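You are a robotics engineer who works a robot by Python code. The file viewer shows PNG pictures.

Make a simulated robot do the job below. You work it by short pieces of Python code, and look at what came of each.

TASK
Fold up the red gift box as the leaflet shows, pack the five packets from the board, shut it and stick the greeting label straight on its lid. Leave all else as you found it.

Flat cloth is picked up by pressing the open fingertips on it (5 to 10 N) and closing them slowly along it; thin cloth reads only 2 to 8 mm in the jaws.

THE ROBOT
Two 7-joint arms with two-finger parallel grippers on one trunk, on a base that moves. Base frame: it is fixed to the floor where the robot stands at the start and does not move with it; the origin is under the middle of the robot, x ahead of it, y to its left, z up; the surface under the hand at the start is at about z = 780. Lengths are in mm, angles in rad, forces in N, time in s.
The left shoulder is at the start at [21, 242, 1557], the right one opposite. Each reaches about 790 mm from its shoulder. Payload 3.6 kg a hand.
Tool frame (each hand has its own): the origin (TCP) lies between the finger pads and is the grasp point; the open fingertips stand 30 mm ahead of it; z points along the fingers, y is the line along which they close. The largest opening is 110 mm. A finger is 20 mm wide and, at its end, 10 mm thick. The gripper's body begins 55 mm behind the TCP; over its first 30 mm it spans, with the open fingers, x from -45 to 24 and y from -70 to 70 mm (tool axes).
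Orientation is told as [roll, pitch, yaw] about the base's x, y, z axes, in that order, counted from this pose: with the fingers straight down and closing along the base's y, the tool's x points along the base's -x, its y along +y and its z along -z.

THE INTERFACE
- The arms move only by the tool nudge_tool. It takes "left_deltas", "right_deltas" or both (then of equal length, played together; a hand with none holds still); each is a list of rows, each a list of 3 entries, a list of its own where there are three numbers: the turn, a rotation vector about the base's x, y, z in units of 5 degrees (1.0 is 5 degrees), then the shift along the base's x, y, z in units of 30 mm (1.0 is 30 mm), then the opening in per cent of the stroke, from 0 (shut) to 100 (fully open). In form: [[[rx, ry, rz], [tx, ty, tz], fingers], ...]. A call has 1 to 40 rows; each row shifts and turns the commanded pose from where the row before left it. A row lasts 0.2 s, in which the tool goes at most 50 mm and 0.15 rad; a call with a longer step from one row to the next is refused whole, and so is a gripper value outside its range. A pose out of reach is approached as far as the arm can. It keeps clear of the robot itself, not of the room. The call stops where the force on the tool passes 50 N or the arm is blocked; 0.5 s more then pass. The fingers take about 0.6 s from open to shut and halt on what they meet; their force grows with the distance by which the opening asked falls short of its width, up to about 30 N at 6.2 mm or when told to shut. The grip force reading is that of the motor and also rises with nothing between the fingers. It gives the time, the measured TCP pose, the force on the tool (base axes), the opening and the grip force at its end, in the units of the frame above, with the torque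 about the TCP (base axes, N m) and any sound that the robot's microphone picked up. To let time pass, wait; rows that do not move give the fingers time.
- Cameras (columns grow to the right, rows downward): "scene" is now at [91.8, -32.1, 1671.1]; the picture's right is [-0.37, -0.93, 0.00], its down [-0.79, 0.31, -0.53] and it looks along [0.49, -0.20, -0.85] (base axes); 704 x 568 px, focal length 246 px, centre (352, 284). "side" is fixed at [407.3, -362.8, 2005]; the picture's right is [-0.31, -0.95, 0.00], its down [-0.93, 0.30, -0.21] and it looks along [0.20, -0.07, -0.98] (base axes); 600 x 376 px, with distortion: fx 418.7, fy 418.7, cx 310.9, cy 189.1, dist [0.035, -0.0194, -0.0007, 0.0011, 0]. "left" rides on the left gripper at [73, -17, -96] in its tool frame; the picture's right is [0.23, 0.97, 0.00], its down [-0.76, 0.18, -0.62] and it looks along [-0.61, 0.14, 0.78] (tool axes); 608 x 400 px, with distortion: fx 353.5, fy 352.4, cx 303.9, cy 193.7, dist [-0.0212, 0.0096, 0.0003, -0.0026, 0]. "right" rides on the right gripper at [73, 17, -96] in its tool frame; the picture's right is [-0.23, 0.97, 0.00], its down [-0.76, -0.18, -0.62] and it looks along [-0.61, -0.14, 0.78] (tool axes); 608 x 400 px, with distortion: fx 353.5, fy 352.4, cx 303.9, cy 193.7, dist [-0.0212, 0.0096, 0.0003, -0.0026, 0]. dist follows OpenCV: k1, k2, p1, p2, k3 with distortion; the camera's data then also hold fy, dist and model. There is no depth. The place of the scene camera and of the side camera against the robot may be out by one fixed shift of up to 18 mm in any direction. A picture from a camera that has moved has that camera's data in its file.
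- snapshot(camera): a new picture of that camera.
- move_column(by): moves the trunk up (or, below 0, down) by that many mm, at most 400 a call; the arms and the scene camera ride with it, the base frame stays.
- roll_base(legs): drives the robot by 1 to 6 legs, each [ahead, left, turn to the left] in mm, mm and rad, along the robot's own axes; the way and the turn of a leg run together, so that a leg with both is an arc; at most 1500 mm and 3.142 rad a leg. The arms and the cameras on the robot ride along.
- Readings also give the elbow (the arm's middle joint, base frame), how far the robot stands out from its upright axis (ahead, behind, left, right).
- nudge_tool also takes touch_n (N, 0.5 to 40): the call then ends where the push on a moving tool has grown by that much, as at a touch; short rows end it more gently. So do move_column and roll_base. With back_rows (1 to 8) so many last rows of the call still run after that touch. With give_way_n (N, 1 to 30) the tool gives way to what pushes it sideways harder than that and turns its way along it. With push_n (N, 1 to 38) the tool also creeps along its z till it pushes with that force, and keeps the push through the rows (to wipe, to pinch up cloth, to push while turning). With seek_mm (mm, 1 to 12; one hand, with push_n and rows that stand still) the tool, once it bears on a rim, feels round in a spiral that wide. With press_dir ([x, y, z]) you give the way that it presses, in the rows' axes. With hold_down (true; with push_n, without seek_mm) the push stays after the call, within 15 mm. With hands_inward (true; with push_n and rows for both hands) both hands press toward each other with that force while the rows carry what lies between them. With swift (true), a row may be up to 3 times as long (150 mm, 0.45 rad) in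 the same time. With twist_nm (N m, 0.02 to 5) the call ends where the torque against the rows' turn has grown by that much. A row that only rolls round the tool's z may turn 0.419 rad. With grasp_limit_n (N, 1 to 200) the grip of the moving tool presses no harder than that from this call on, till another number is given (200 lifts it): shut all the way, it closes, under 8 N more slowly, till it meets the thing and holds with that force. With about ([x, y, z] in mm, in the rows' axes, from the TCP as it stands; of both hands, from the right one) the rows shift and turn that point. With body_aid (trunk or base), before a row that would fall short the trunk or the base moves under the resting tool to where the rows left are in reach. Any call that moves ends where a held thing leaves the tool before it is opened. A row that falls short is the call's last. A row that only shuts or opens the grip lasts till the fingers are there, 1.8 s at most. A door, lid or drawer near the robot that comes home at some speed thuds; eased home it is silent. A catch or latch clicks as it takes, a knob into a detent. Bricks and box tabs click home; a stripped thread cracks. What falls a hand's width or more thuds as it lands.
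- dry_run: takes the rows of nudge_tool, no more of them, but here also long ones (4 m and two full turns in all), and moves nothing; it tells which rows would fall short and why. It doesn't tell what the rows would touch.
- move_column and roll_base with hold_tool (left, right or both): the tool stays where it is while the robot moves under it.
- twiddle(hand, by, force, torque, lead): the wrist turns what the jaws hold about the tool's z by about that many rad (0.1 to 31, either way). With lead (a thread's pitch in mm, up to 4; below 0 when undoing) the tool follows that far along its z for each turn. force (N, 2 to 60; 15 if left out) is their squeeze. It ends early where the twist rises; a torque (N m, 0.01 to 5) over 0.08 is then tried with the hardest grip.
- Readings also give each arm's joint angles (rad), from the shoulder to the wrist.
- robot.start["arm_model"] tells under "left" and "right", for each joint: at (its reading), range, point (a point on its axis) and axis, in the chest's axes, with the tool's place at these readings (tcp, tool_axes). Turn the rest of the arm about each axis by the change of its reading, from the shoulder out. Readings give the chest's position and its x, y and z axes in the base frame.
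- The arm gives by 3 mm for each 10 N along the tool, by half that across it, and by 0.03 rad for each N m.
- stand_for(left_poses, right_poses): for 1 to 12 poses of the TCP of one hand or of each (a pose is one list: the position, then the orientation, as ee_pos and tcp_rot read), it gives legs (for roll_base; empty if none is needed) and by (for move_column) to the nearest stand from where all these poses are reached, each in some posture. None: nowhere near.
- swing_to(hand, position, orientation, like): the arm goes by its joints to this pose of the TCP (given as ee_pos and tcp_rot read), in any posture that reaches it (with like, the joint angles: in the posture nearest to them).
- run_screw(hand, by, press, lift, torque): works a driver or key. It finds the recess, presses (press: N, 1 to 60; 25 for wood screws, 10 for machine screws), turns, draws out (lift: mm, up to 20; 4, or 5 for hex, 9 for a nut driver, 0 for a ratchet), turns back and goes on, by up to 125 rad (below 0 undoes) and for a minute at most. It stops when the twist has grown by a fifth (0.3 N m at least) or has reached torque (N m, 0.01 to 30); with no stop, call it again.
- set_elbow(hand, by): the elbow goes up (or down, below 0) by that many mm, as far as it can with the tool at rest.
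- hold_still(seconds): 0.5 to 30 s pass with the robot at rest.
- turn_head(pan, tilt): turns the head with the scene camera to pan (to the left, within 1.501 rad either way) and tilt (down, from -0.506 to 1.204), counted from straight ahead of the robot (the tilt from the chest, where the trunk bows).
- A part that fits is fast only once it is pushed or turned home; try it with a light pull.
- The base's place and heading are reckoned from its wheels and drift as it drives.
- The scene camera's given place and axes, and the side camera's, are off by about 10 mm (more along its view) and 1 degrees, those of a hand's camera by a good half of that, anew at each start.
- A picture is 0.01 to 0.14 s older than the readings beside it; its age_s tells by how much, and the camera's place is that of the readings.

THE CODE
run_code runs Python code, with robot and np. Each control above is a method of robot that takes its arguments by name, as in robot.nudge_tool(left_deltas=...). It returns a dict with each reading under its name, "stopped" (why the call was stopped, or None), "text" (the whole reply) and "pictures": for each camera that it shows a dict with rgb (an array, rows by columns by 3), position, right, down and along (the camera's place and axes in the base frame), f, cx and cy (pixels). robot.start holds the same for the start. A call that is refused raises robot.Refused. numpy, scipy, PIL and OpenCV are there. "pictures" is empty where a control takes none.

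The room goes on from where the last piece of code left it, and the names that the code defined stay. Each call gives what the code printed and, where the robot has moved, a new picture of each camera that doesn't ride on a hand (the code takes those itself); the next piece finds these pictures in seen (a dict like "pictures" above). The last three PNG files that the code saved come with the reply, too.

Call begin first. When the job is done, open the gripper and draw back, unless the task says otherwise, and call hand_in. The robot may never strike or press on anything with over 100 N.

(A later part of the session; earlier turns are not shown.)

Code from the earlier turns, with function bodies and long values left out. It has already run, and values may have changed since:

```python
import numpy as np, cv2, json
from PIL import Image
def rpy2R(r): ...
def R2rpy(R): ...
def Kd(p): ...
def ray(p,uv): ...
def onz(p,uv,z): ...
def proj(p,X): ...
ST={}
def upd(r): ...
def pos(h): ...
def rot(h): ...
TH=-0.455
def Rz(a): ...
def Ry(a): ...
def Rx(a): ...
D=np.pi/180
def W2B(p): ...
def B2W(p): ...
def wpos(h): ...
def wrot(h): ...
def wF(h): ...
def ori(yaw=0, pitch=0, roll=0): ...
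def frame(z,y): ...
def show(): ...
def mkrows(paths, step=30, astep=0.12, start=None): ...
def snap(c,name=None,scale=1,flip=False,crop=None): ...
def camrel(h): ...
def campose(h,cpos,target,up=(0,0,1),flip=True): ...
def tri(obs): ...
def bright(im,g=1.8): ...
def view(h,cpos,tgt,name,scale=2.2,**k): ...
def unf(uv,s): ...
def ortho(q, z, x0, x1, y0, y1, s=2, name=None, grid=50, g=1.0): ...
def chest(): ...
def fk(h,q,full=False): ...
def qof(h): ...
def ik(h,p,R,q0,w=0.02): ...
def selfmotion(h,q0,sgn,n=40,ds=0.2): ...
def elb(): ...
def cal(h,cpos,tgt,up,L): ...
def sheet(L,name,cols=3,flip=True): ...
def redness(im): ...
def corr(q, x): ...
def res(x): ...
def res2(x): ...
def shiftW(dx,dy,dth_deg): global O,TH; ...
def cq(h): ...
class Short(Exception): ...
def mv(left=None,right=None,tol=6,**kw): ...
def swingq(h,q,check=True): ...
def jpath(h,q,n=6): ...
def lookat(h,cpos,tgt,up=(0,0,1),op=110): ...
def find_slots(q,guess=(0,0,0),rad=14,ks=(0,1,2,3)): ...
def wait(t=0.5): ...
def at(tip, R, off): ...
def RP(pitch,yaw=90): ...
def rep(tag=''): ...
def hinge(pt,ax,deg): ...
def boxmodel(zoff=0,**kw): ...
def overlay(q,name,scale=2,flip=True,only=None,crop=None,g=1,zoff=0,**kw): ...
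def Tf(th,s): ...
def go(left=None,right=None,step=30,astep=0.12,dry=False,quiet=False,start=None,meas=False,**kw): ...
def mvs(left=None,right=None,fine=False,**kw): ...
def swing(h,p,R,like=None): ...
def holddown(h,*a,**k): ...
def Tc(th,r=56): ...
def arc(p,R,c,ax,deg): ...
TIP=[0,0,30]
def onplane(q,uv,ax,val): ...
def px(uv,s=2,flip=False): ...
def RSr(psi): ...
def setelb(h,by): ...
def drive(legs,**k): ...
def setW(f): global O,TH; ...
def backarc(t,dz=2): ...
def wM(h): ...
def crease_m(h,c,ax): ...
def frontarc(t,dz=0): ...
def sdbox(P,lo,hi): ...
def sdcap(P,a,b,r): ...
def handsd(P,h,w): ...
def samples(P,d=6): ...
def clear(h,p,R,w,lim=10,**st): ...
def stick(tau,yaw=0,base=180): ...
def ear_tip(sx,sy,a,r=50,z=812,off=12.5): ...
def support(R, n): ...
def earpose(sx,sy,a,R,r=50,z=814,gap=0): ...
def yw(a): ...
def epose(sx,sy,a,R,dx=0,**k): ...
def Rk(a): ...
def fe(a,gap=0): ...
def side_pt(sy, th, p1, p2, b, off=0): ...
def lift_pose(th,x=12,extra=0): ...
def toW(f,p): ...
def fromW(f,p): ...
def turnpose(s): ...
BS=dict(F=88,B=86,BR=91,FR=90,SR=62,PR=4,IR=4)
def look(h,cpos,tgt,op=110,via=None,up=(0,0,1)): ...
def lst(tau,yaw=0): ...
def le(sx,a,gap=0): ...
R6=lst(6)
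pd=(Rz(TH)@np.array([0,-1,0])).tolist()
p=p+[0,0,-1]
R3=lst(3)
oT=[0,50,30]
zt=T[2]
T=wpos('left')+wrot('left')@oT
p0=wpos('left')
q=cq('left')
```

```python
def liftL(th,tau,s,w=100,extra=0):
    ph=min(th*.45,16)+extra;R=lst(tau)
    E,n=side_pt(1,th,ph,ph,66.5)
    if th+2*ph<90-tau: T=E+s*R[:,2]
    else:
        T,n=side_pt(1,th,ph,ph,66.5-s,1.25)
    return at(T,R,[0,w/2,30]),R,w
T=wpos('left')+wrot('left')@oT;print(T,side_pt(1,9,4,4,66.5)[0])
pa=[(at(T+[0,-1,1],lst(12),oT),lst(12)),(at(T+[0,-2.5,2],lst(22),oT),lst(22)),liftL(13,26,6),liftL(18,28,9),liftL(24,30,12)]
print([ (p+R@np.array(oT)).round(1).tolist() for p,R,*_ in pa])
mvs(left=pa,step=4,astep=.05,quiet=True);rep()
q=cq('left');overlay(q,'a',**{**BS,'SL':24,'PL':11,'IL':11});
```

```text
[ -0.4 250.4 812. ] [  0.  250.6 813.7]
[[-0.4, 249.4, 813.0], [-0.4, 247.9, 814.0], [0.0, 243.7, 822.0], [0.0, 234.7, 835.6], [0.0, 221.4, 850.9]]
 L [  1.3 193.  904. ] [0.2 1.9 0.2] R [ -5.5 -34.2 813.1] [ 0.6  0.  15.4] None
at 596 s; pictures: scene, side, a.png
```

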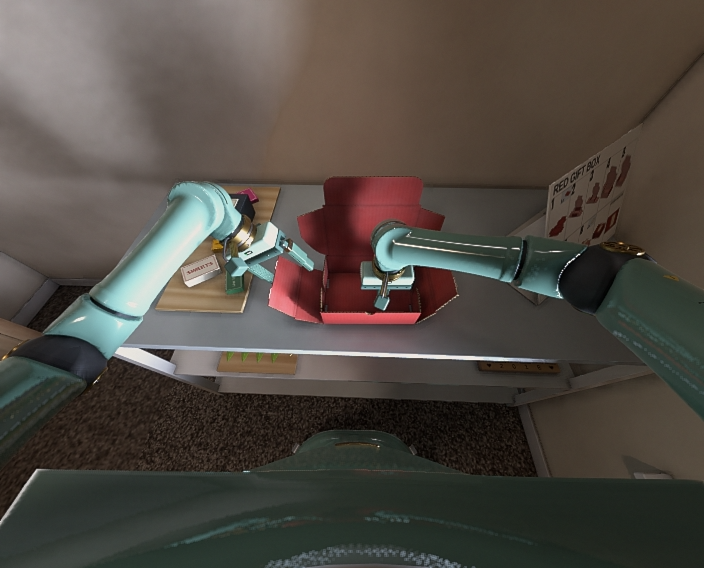

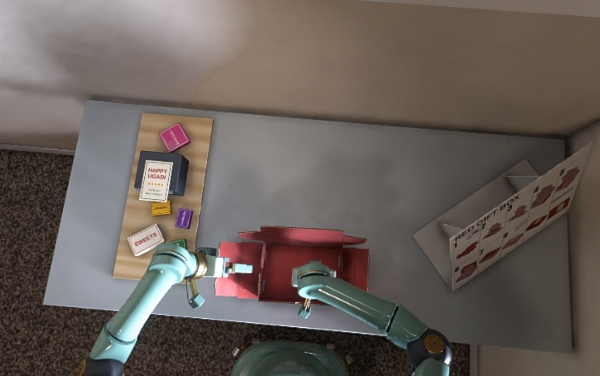

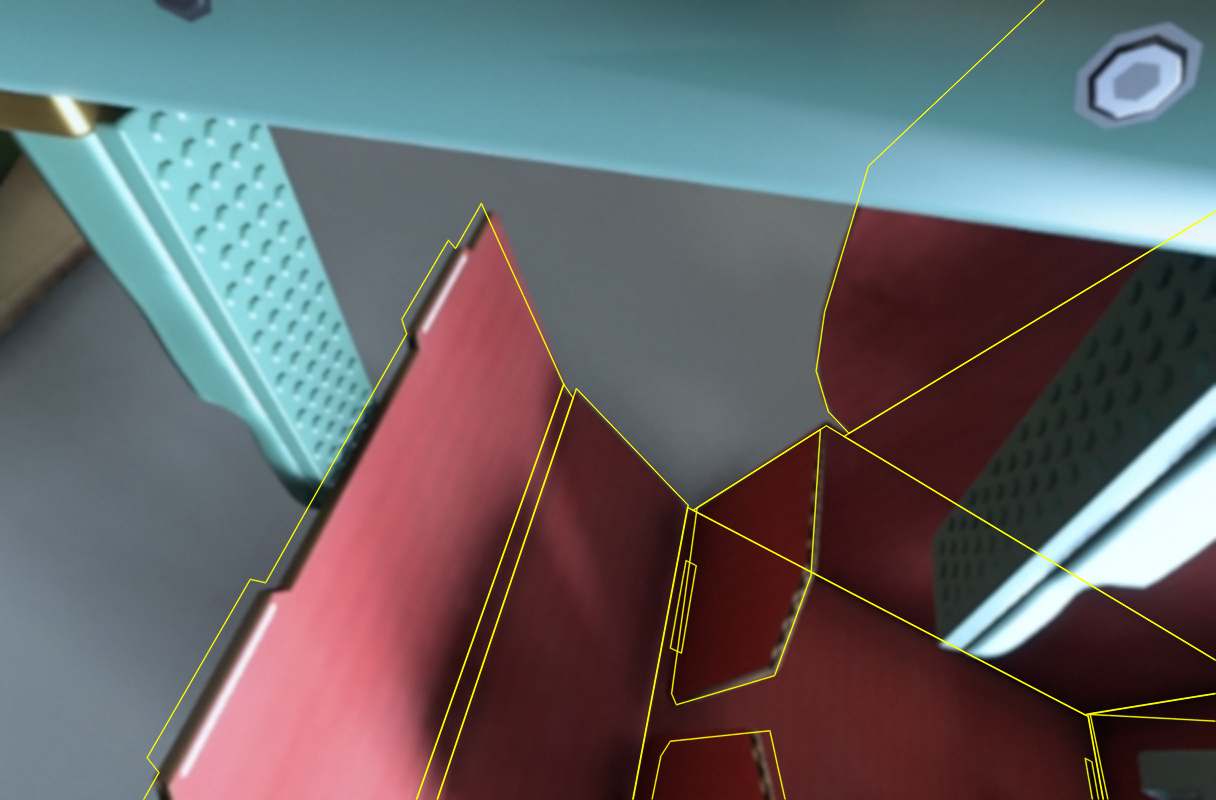

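```python
for seq in(((30,32,11,100),(36,36,12,100),(42,40,13,100)),((45,42,13,90),(48,44,13,80),(51,46,13,70),(54,48,13,60),(57,50,13,50)),((65,52,14,50),(75,55,14,50),(84,58,14,50),(90,60,14,50))):
    r=mvs(left=[liftL(*a) for a in seq],step=5,astep=.05,quiet=True,touch_n=7);rep(seq[-1][0])
    if r['stopped']: break
q=cq('left');overlay(q,'a',**{**BS,'SL':90,'PL':16,'IL':16});elb()
```

```text
42 L [  0.2 164.6 940.7] [-1.1  1.2  0.5] R [ -5.5 -34.2 813.1] [ 0.5 -0.7 14.4] None
57 L [  1.6 161.  939.7] [-0.7  0.9 -0.6] R [ -5.5 -34.2 813.1] [ 1.9 -0.1 14.6] None
90 L [  0.6  98.7 939.5] [ 1.3  3.4 -0.5] R [ -5.5 -34.2 813.1] [-0.4 -0.5 14.7] None
left [0.58, 0.36, -0.43, 1.63, 1.93, -1.64, 1.01] [-257.4  373.9  962. ]
right [1.21, 0.33, -1.59, 1.47, 1.53, -1.59, 1.67] [-149.9 -282.3 1073.9]
at 605 s; pictures: scene, side, a.png
```

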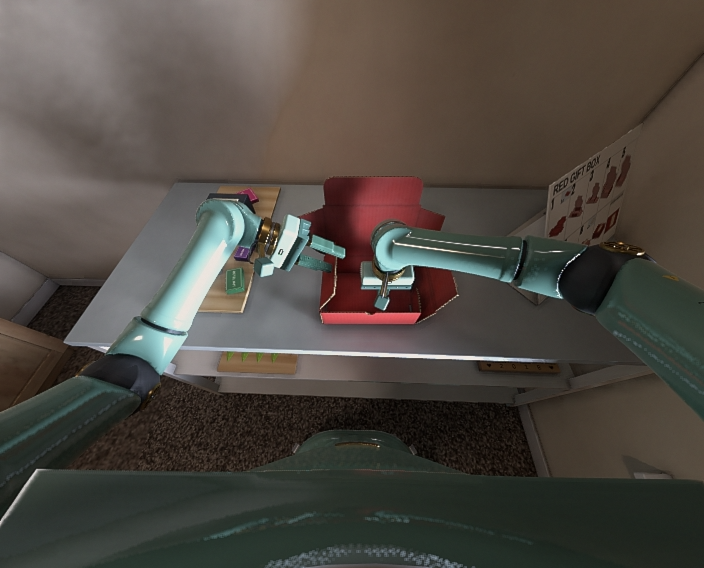

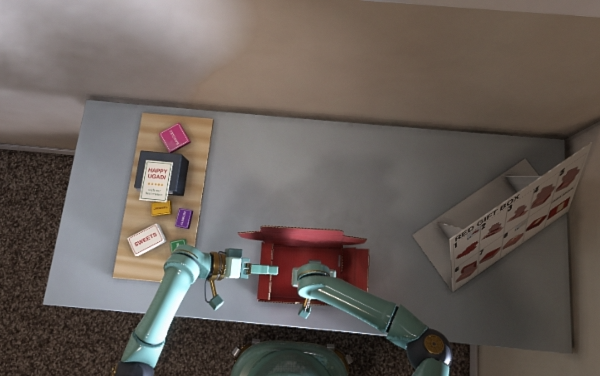

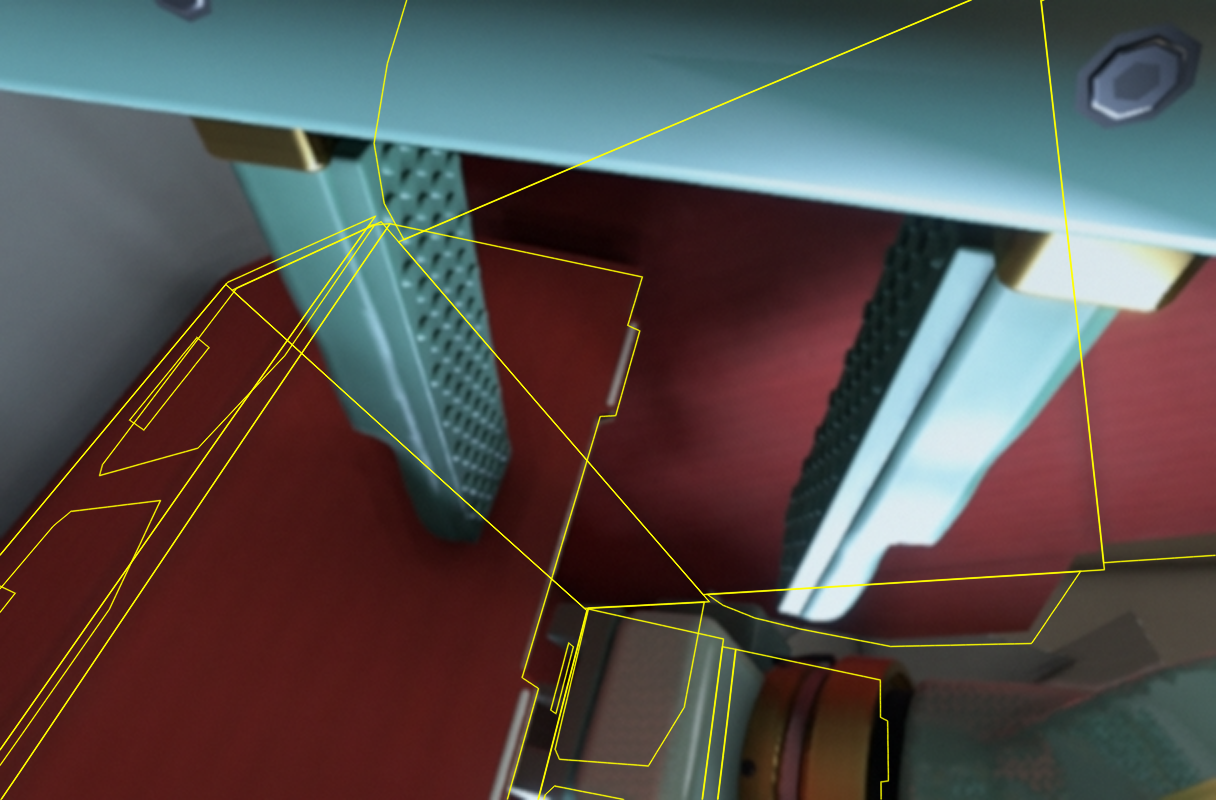

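```python
mvs(left=[liftL(t,55,14,50) for t in(80,70,60,50,42)],step=10,quiet=True);rep()
p,R,_=liftL(42,55,14,50)
mvs(left=[(p+[0,45,-5],R,50)],quiet=True)
BS.update(SL=60,PL=4,IL=4)
mvs(right=[(wpos('right')+[0,0,100],None),([-60,-55,925],ori(45),0),([-78,-62,915],ori(90),36)],quiet=True,meas=True,fine=True);elb()
print(clear('right',np.array([-77.5,-62,850]),ori(90),36,**BS))
q=cq('right');overlay(q,'a',**BS);
```

```text
L [  1.8 192.7 923.8] [0.2 0.5 0.6] R [ -5.5 -34.2 813.1] [ 0.1 -0.3 13.8] None
left [0.54, 0.61, -0.3, 1.53, 2.18, -1.8, 0.87] [-277.   444.8  990.3]
right [1.29, 0.53, -1.48, 1.95, 1.83, -1.92, 0.44] [-159.7 -343.3 1111.9]
[]
at 615 s; pictures: scene, side, a.png
```

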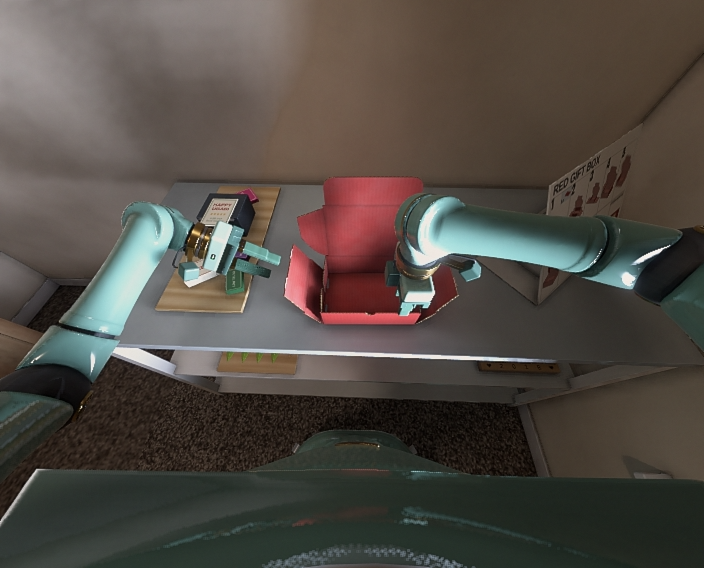

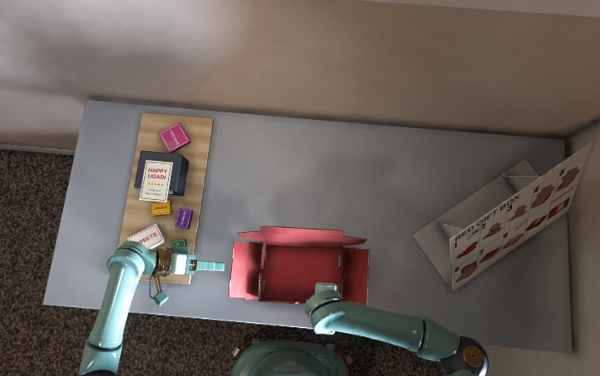

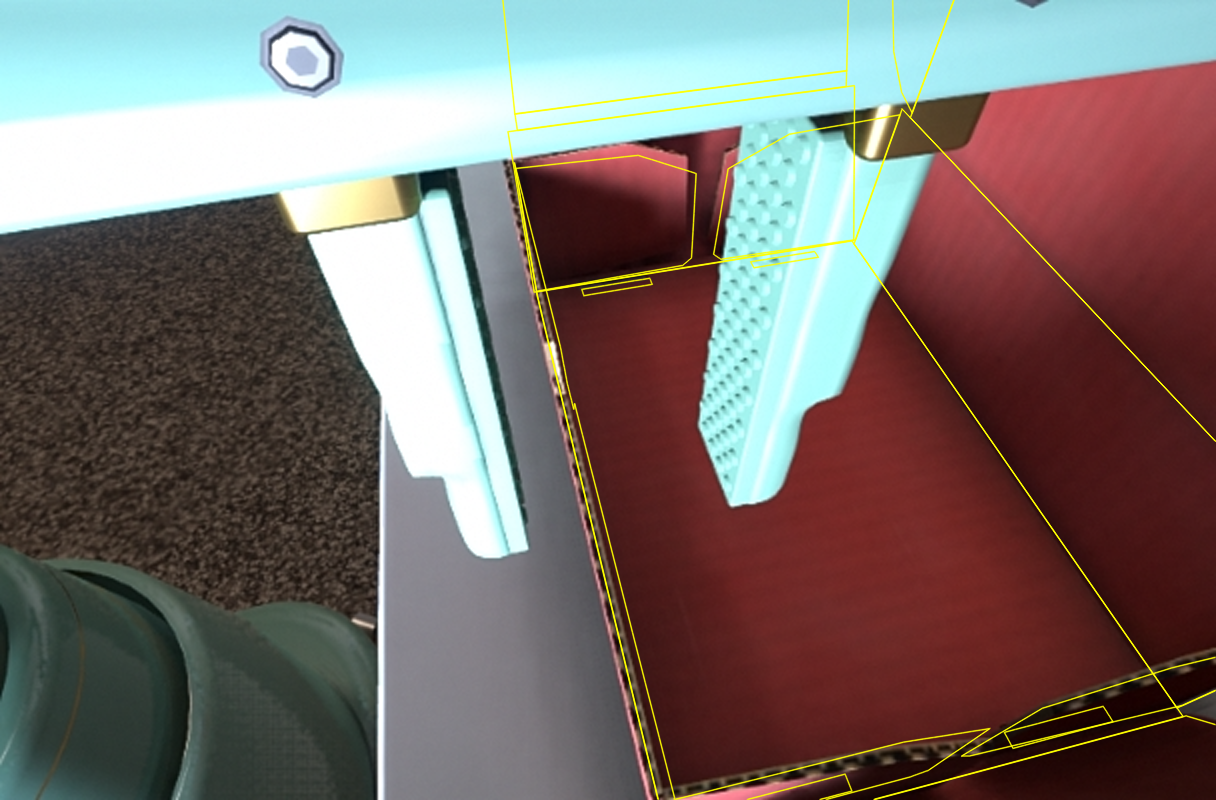

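```python
mvs(right=[([-77.3,-62,850],ori(90),36)],step=12,quiet=True,touch_n=4,fine=True);rep()
mv(right=[(None,None,0)]*4,quiet=True);wait(.5);show()
BS.update(F=90)
def sst(sy,tau): return Rx(-sy*tau*D)@ori(0)
def roll_pose(sy,th,psi,tau,b=48,gap=0):
    R=sst(sy,tau);P,n=side_pt(sy,th,psi/2,psi/2,b)
    # put the leading fingertip corner on the face at b
    cs=[R@np.array([0,c,0]) for c in(-10,10)];c=min(cs,key=lambda v:v@n)
    return at(P+n*(1.25+gap)-c,R,TIP),R,0
SEQ=[(58,8,55),(70,20,55),(82,28,55),(90,32,55),(90,42,45),(90,52,33),(90,62,20),(90,70,8),(90,76,0)]
for th,psi,tau in SEQ:
    p,R,_=roll_pose(1,th,psi,tau);print(th,psi,p,clear('left',p,R,0,**{**BS,'SL':th,'PL':psi/2,'IL':psi/2}))
go(left=[roll_pose(1,58,8,55,gap=20)]+[roll_pose(1,*a) for a in SEQ]+[([0,90,836],ori(0))],dry=True)
q=cq('right');overlay(q,'a',**BS);
```

```text
L [  2.5 238.  917.5] [0.3 0.3 0.4] R [-76.2 -60.5 851.7] [ 1.6 -0.4  0. ] None
l [  2.5 238.  917.5] rpy [-55.4   0.1  -0.1] F [-0.2 -0.4 -0.4] M [0.0, 0.0, 0.02] op 49.3 gf 0.0
r [-75.6 -60.5 851.3] rpy [-0.5  0.1 90.2] F [ 0.4 -0.  -0.4] M [0.01, -0.06, -0.02] op 2.5 gf 30.0
stopped None t 621.6
58 8 [  0.  203.1 898.6] ['fing-IL 2']
70 20 [  0.  168.8 910.3] ['fing-IL 1']
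82 28 [  0.  136.5 911.3] ['fing-IL 1']
90 32 [  0.  116.6 907.6] ['fing-IL 0']
90 42 [  0.  107.3 907.7] ['fing-IL 0']
90 52 [  0.   97.3 907.1] ['fing-IL 0']
90 62 [  0.  87. 905.] ['fing-IL 0']
90 70 [  0.   78.2 902.2] ['fing-IL 1']
90 76 [  0.   72.2 898.9] ['fing-IL 1']
21 every row is in reach
at 622 s; pictures: scene, side, a.png
```

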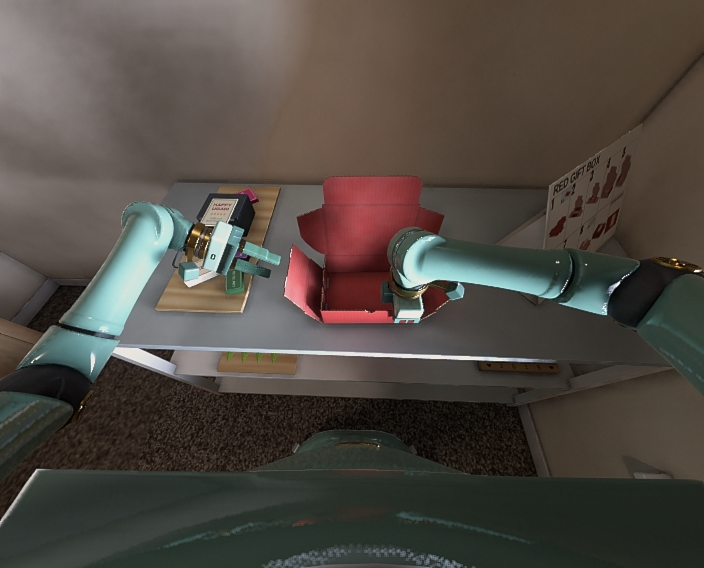

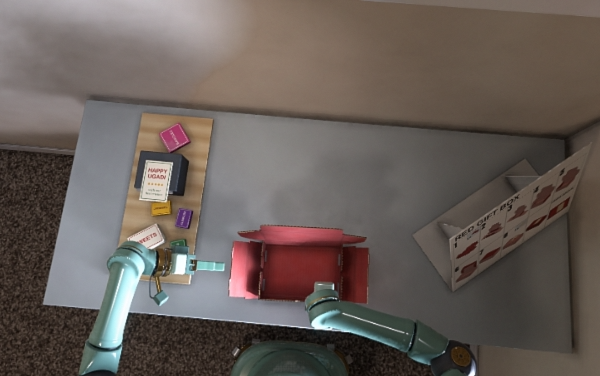

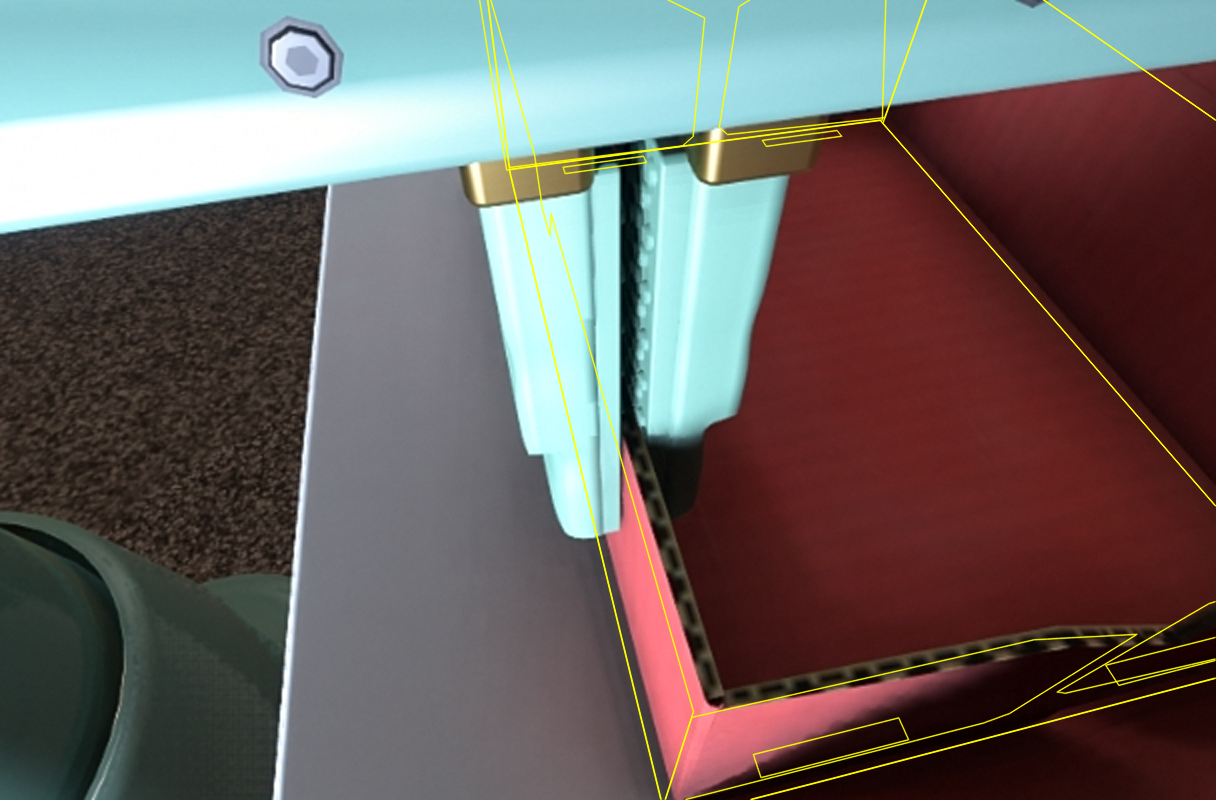

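```python
shiftW(1.8,0.7,0)
mvs(left=[(None,None,0),(None,None,0),roll_pose(1,58,8,55,gap=18)],quiet=True)
for seq in(SEQ[:4],SEQ[4:7],SEQ[7:]):
    r=mvs(left=[roll_pose(1,*a) for a in seq],step=5,astep=.07,quiet=True,touch_n=10);rep(seq[-1][1])
    if r['stopped']: break
q=cq('left');overlay(q,'a',**{**BS,'SL':90,'PL':38,'IL':38},g=1.6);elb()
sc=cq('scene');Image.fromarray(sc['rgb'][160:360,240:500]).resize((1300,1000),Image.LANCZOS).save('c.png')
```

```text
32 L [  3.1 118.  909. ] [ 1.7  2.6 -0.4] R [-78.1 -62.  852.8] [-1.7 -3.5  0.7] None
62 L [  2.6  86.4 908.3] [0.5 1.5 1.1] R [-77.9 -61.9 852.7] [-1.2 -2.4 -0.4] None
76 L [  0.9  72.  901. ] [0.5 1.3 1.9] R [-77.8 -61.8 852.7] [ 0.3 -1.2 -0.4] None
left [1.05, 0.2, -1.08, 1.5, 1.72, -2.25, 1.87] [-157.2  311.  1042.8]
right [1.15, 0.5, -1.5, 1.84, 1.63, -1.83, 0.34] [-172.1 -333.5 1074.2]
at 635 s; pictures: scene, side, a.png, c.png
```

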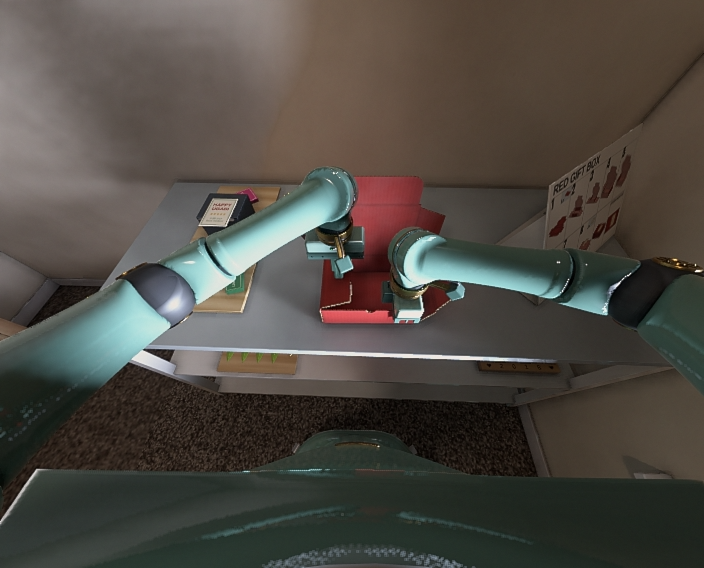

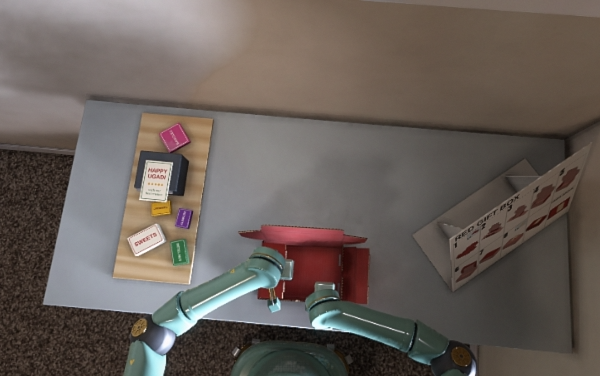

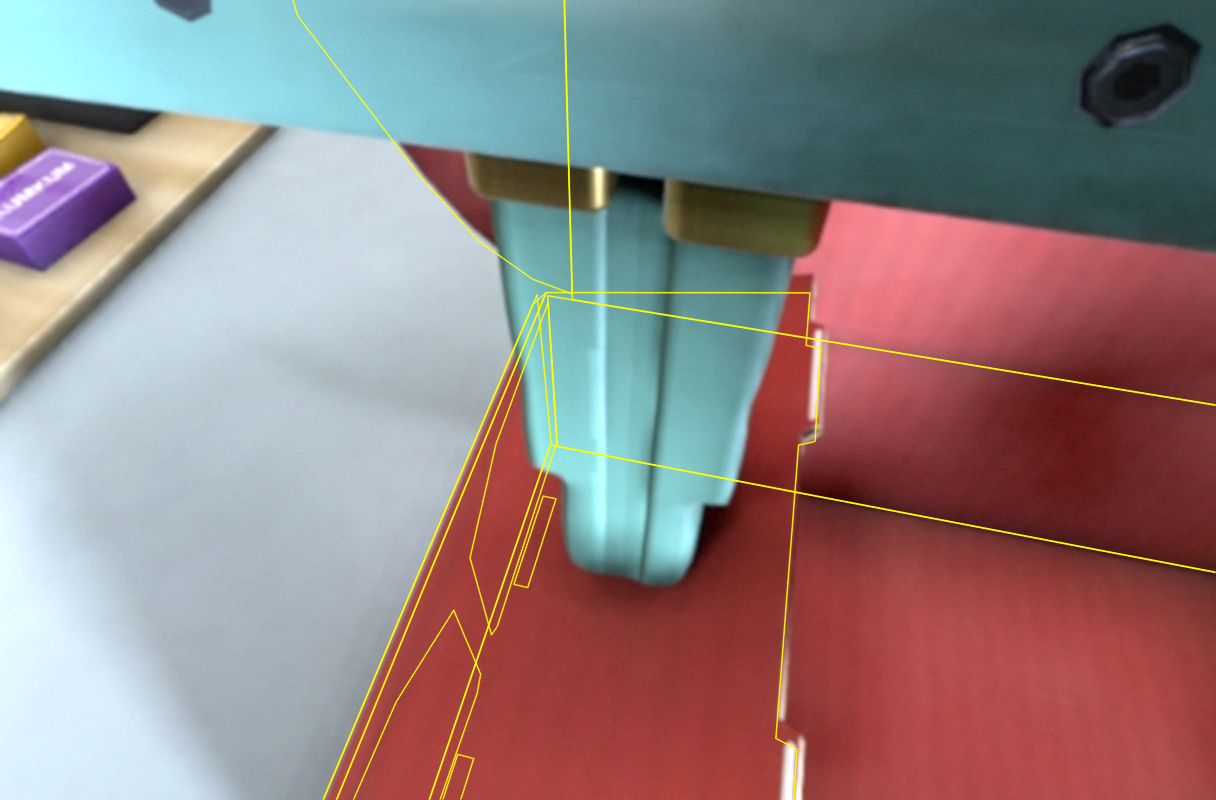

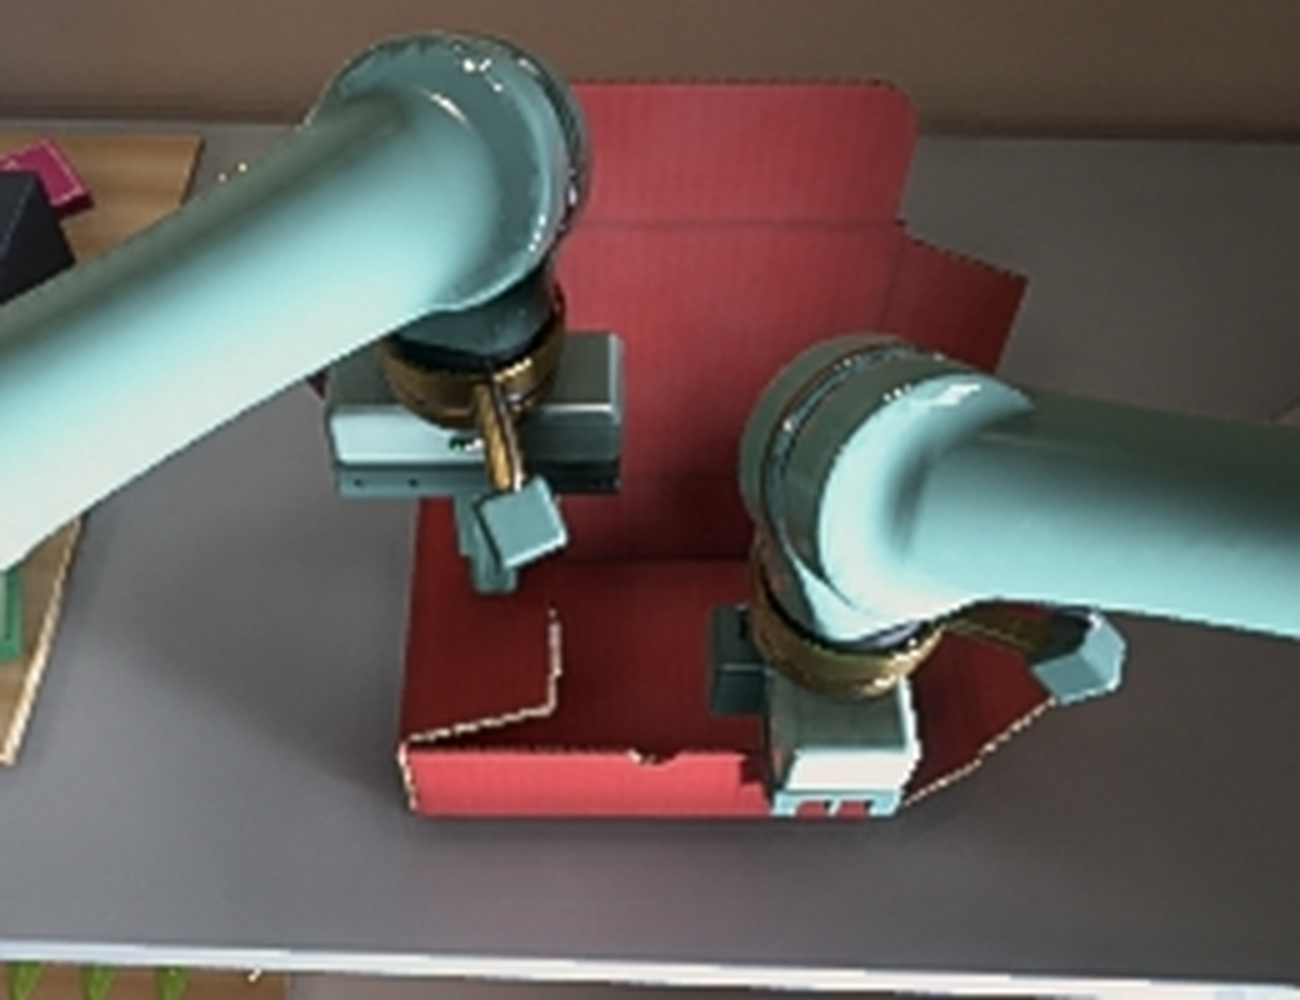

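```python
RV=ori(0)
def jaw(sy,yi,yo,ztip): return (np.array([0,sy*(yi+yo)/2,ztip+30]),RV,yo-yi)
pa=[jaw(1,72-9*s,72+47*s,869) for s in np.linspace(0,1,9)[1:]]
mvs(left=pa,quiet=True);rep('open')
for z in(856,845,835):
    r=mvs(left=[jaw(1,63,119,z)],step=3,quiet=True,touch_n=10);rep(z)
    if r['stopped']: break
q=cq('left');overlay(q,'a',**{**BS,'SL':90,'PL':60,'IL':52},g=1.6)
sc=cq('scene');Image.fromarray(sc['rgb'][230:350,280:440]).resize((1280,960),Image.LANCZOS).save('c.png')
```

```text
open L [  3.1  90.4 902.4] [-0.7 -1.2  1.3] R [-79.5 -62.6 852.5] [-0.2  0.5 -0.3] None
856 L [  2.6  89.7 890.1] [-0.7 -0.2  1.3] R [-79.5 -62.6 852.6] [-0.1  0.4 -0.5] None
845 L [  1.4  91.6 878.5] [0.4 0.3 2.9] R [-79.6 -62.5 852.3] [-1.2  0.1 -0.6] None
835 L [  2.5  90.9 877.9] [-0.5  0.2  3.8] R [-79.4 -62.7 852.2] [ 0.5 -0.9  0.5] stopped in row 3 (left hand): the force on the tool changed by as much as was asked; the commanded pose now lies on the row's line, as far along as the tool got
at 642 s; pictures: scene, side, a.png, c.png
```

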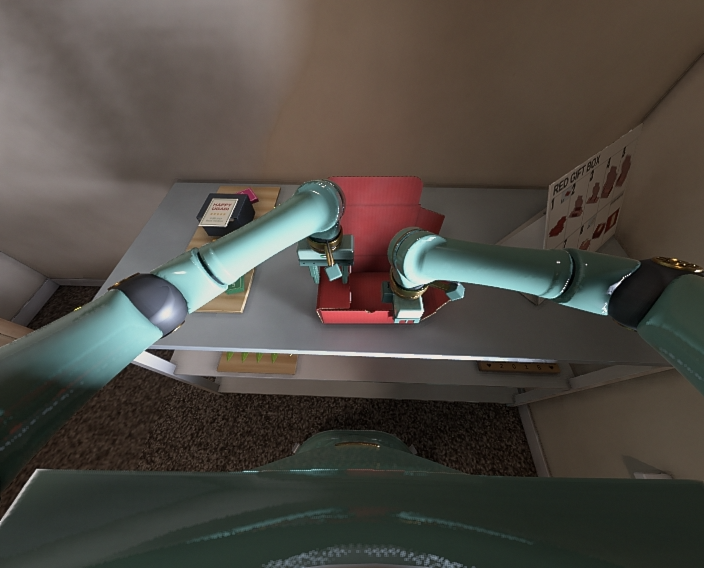

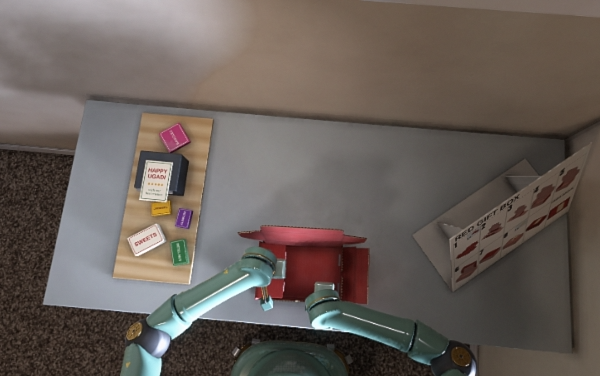

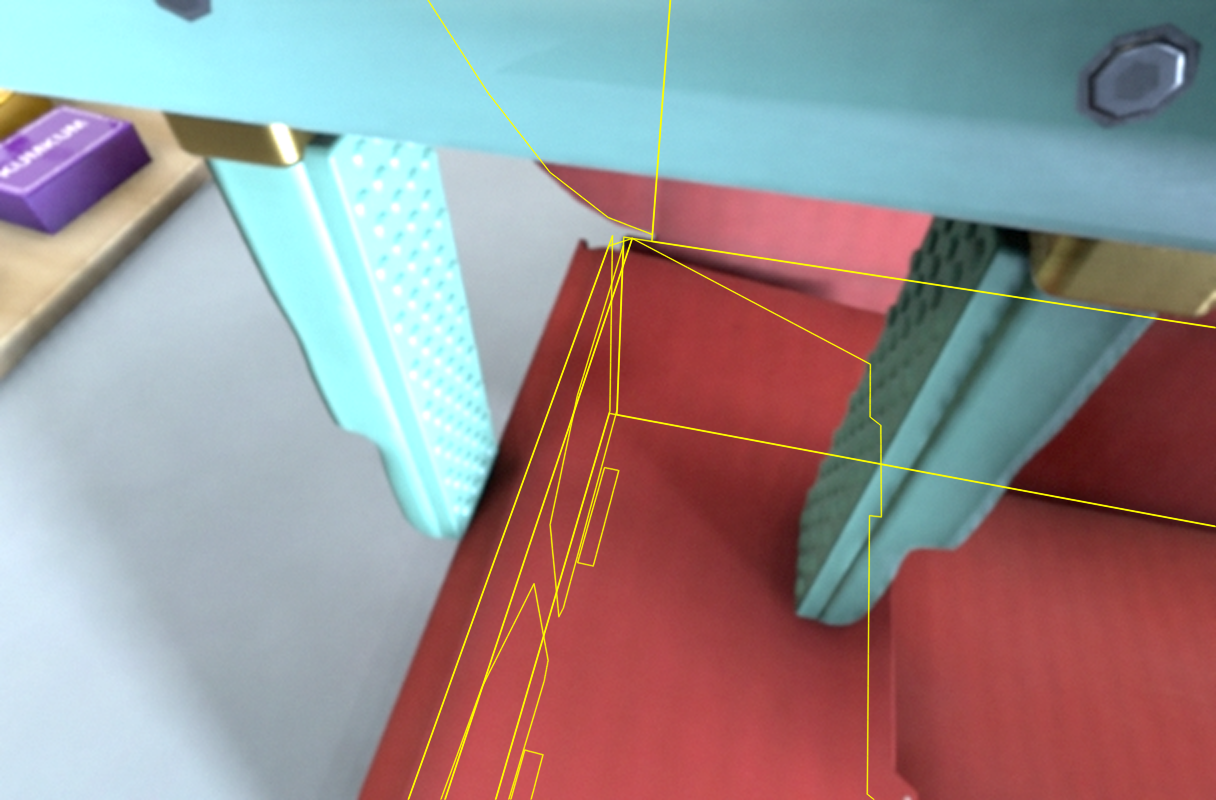

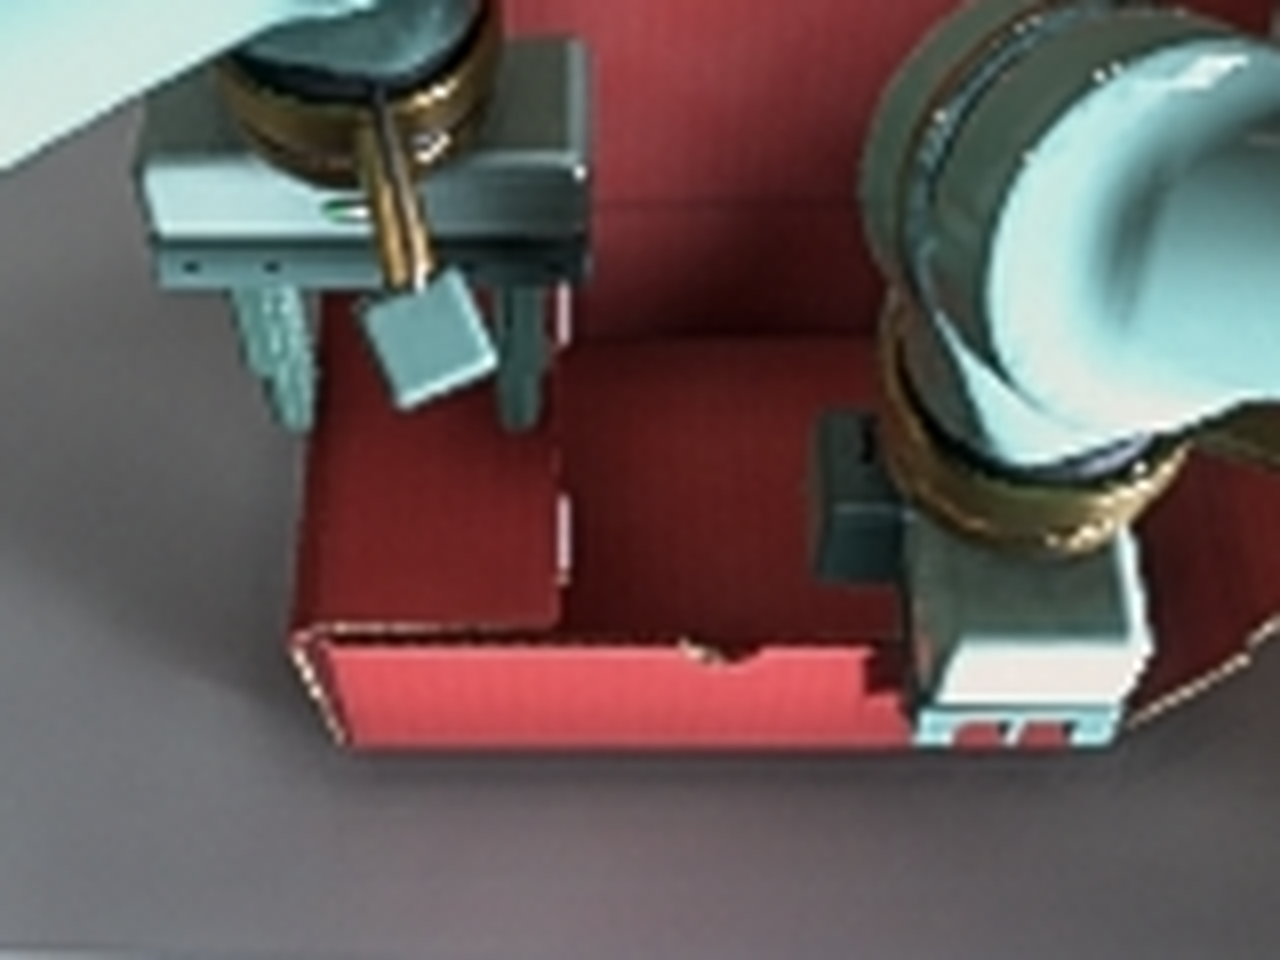

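```python
import inspect
print(BS)
rep('now')
```

```text
{'F': 90, 'B': 88, 'BR': 91, 'FR': 90, 'SR': 60, 'PR': 4, 'IR': 4, 'BL': 91, 'FL': 91, 'SL': 60, 'PL': 4, 'IL': 4}
now L [  2.5  90.9 877.9] [-0.5  0.2  3.8] R [-79.4 -62.7 852.2] [ 0.5 -0.9  0.5] stopped in row 3 (left hand): the force on the tool changed by as much as was asked; the commanded pose now lies on the row's line, as far along as the tool got
at 642 s; pictures: none, as the robot has not moved
```

```python
r=mvs(left=[(wpos('left')+np.array([0,0,5]),RV,56),jaw(1,63,128,853)],step=6,meas=True)
rep()
qL=cq('left');qR=cq('right')
st=dict(BS);st.update(SL=84,PL=50,IL=50)
overlay(qL,'a',g=1.3,only=['nothing'],**st);overlay(qR,'b',g=1.3,only=['nothing'],**st)
```

```text
l [ -1.5  95.7 882.9] rpy [ 0.1  0.2 -0.1] F [ 0.7 -0.8  1.8] M [-0.08, 0.03, 0.02] op 64.7 gf 0.3
r [-79.4 -62.6 852.1] rpy [-0.3  0.1 90.2] F [-1.6  1.5  0.9] M [0.04, 0.0, 0.06] op 2.5 gf 30.0
stopped None t 643.3
 L [ -1.5  95.7 882.9] [ 0.7 -0.8  1.8] R [-79.4 -62.6 852.1] [-1.6  1.5  0.9] None
at 643 s; pictures: scene, side, a.png, b.png
```

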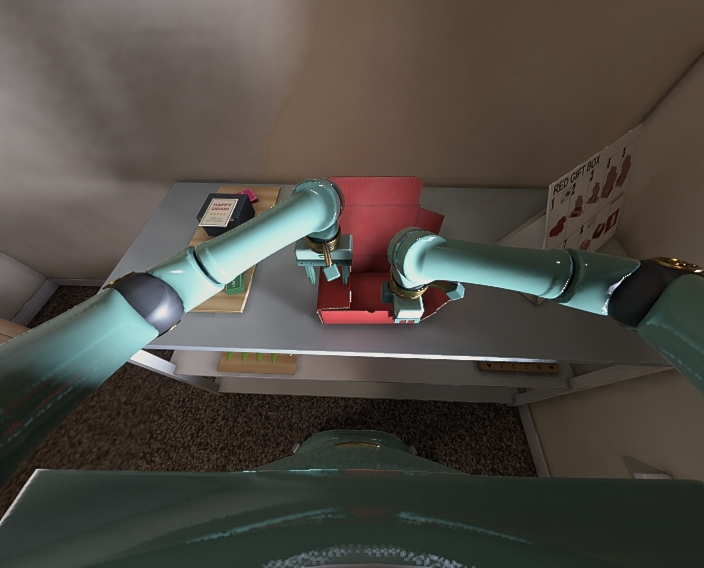

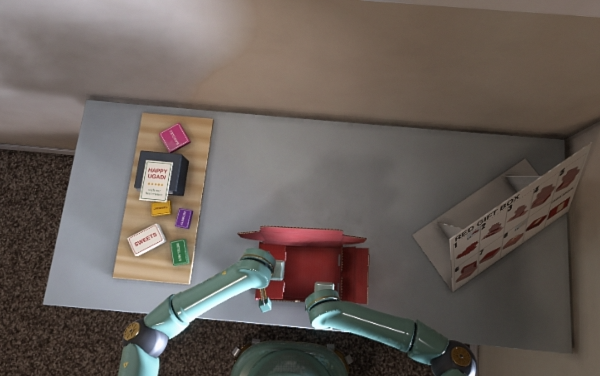

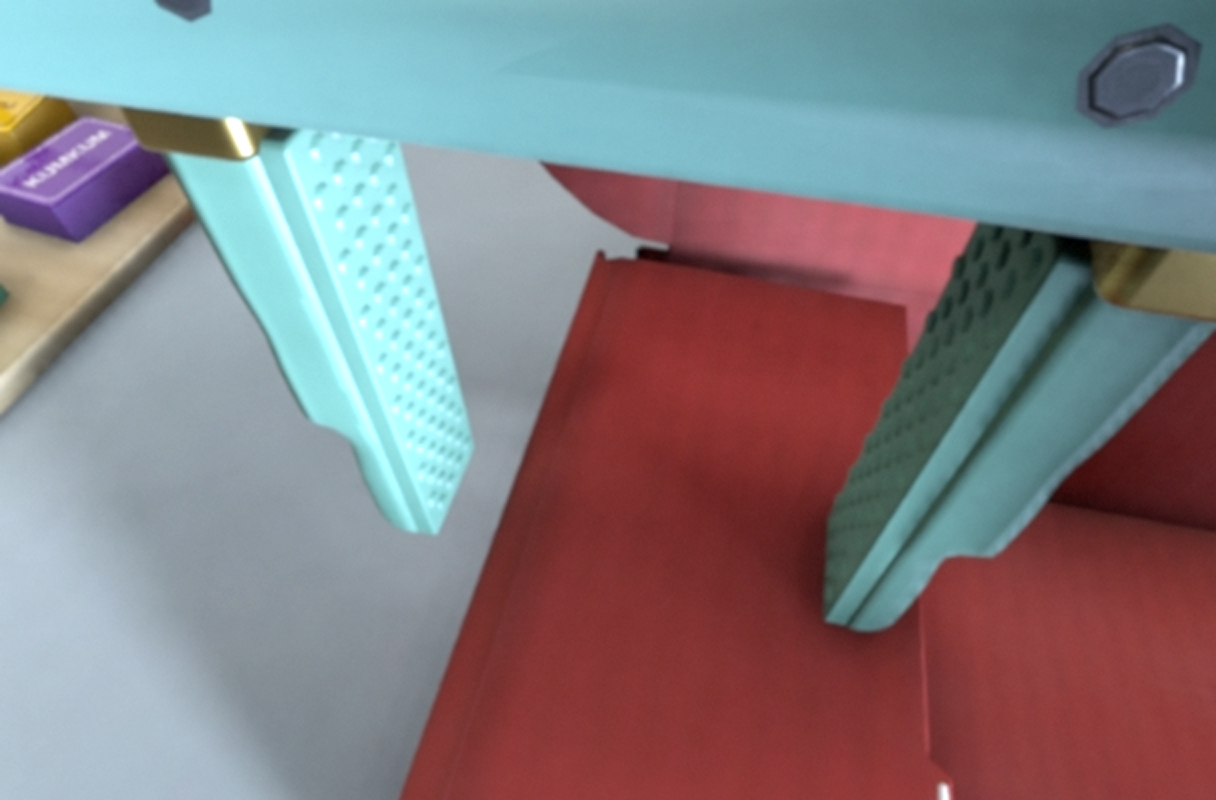

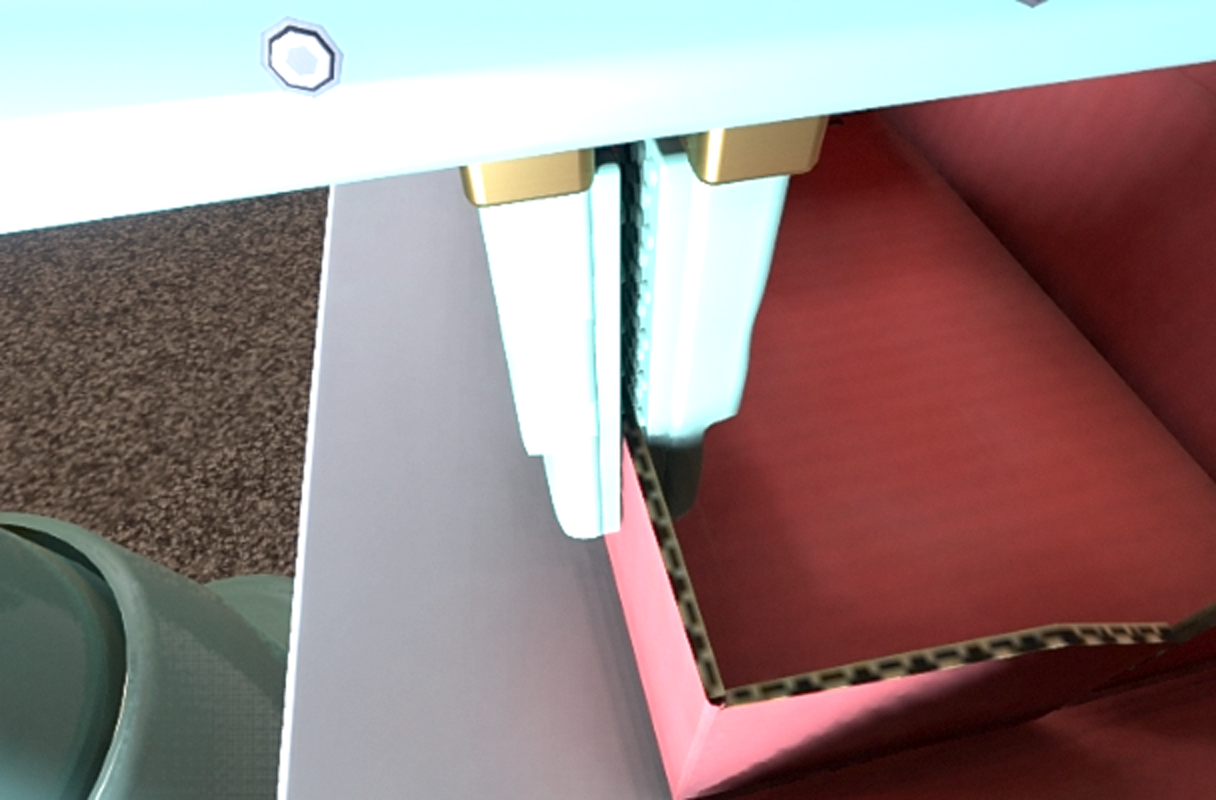

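```python
r=mv(left=[jaw(1,63,128,843)],step=4,touch_n=12,quiet=True);rep('a')
if not r['stopped']:
    r=mv(left=[jaw(1,63,121,842),jaw(1,63,114.5,840)],step=2,quiet=True);wait(0.5);rep('b');show()
    r=mv(left=[jaw(1,68,114.5,830)],step=3,touch_n=14,quiet=True);wait(.5);rep('c');show()
qL=cq('left')
overlay(qL,'a',g=1.3,only=['nothing'],**st)
```

```text
a L [ -0.1  94.3 872.9] [-0.6 -0.7  2.6] R [-79.3 -62.7 852.1] [ 0.3  0.8 -0.4] None
b L [ -1.8  88.5 870.1] [-0.8  0.2  1.2] R [-79.3 -62.7 852.1] [ 0.3 -0.4  0.3] None
l [ -1.8  88.5 870.1] rpy [-0.   0.3 -0.2] F [-0.8  0.2  1.2] M [-0.02, 0.03, -0.04] op 51.6 gf 0.1
r [-79.3 -62.7 852.1] rpy [-0.4  0.1 90.1] F [ 0.3 -0.4  0.3] M [0.07, -0.03, 0.02] op 2.5 gf 30.4
stopped None t 645.9
c L [ -0.3  90.7 860. ] [ 0.6 -0.9  0.6] R [-79.4 -62.7 852.1] [-0.9  0.1 -0.7] None
l [ -0.3  90.7 860. ] rpy [ 0.   0.1 -0.2] F [ 0.6 -0.9  0.6] M [-0.06, -0.02, 0.0] op 46.6 gf 0.2
r [-79.4 -62.7 852.1] rpy [-0.2  0.1 90.1] F [-0.9  0.1 -0.7] M [0.04, 0.0, 0.01] op 2.5 gf 29.9
stopped None t 647.6
at 648 s; pictures: scene, side, a.png
```

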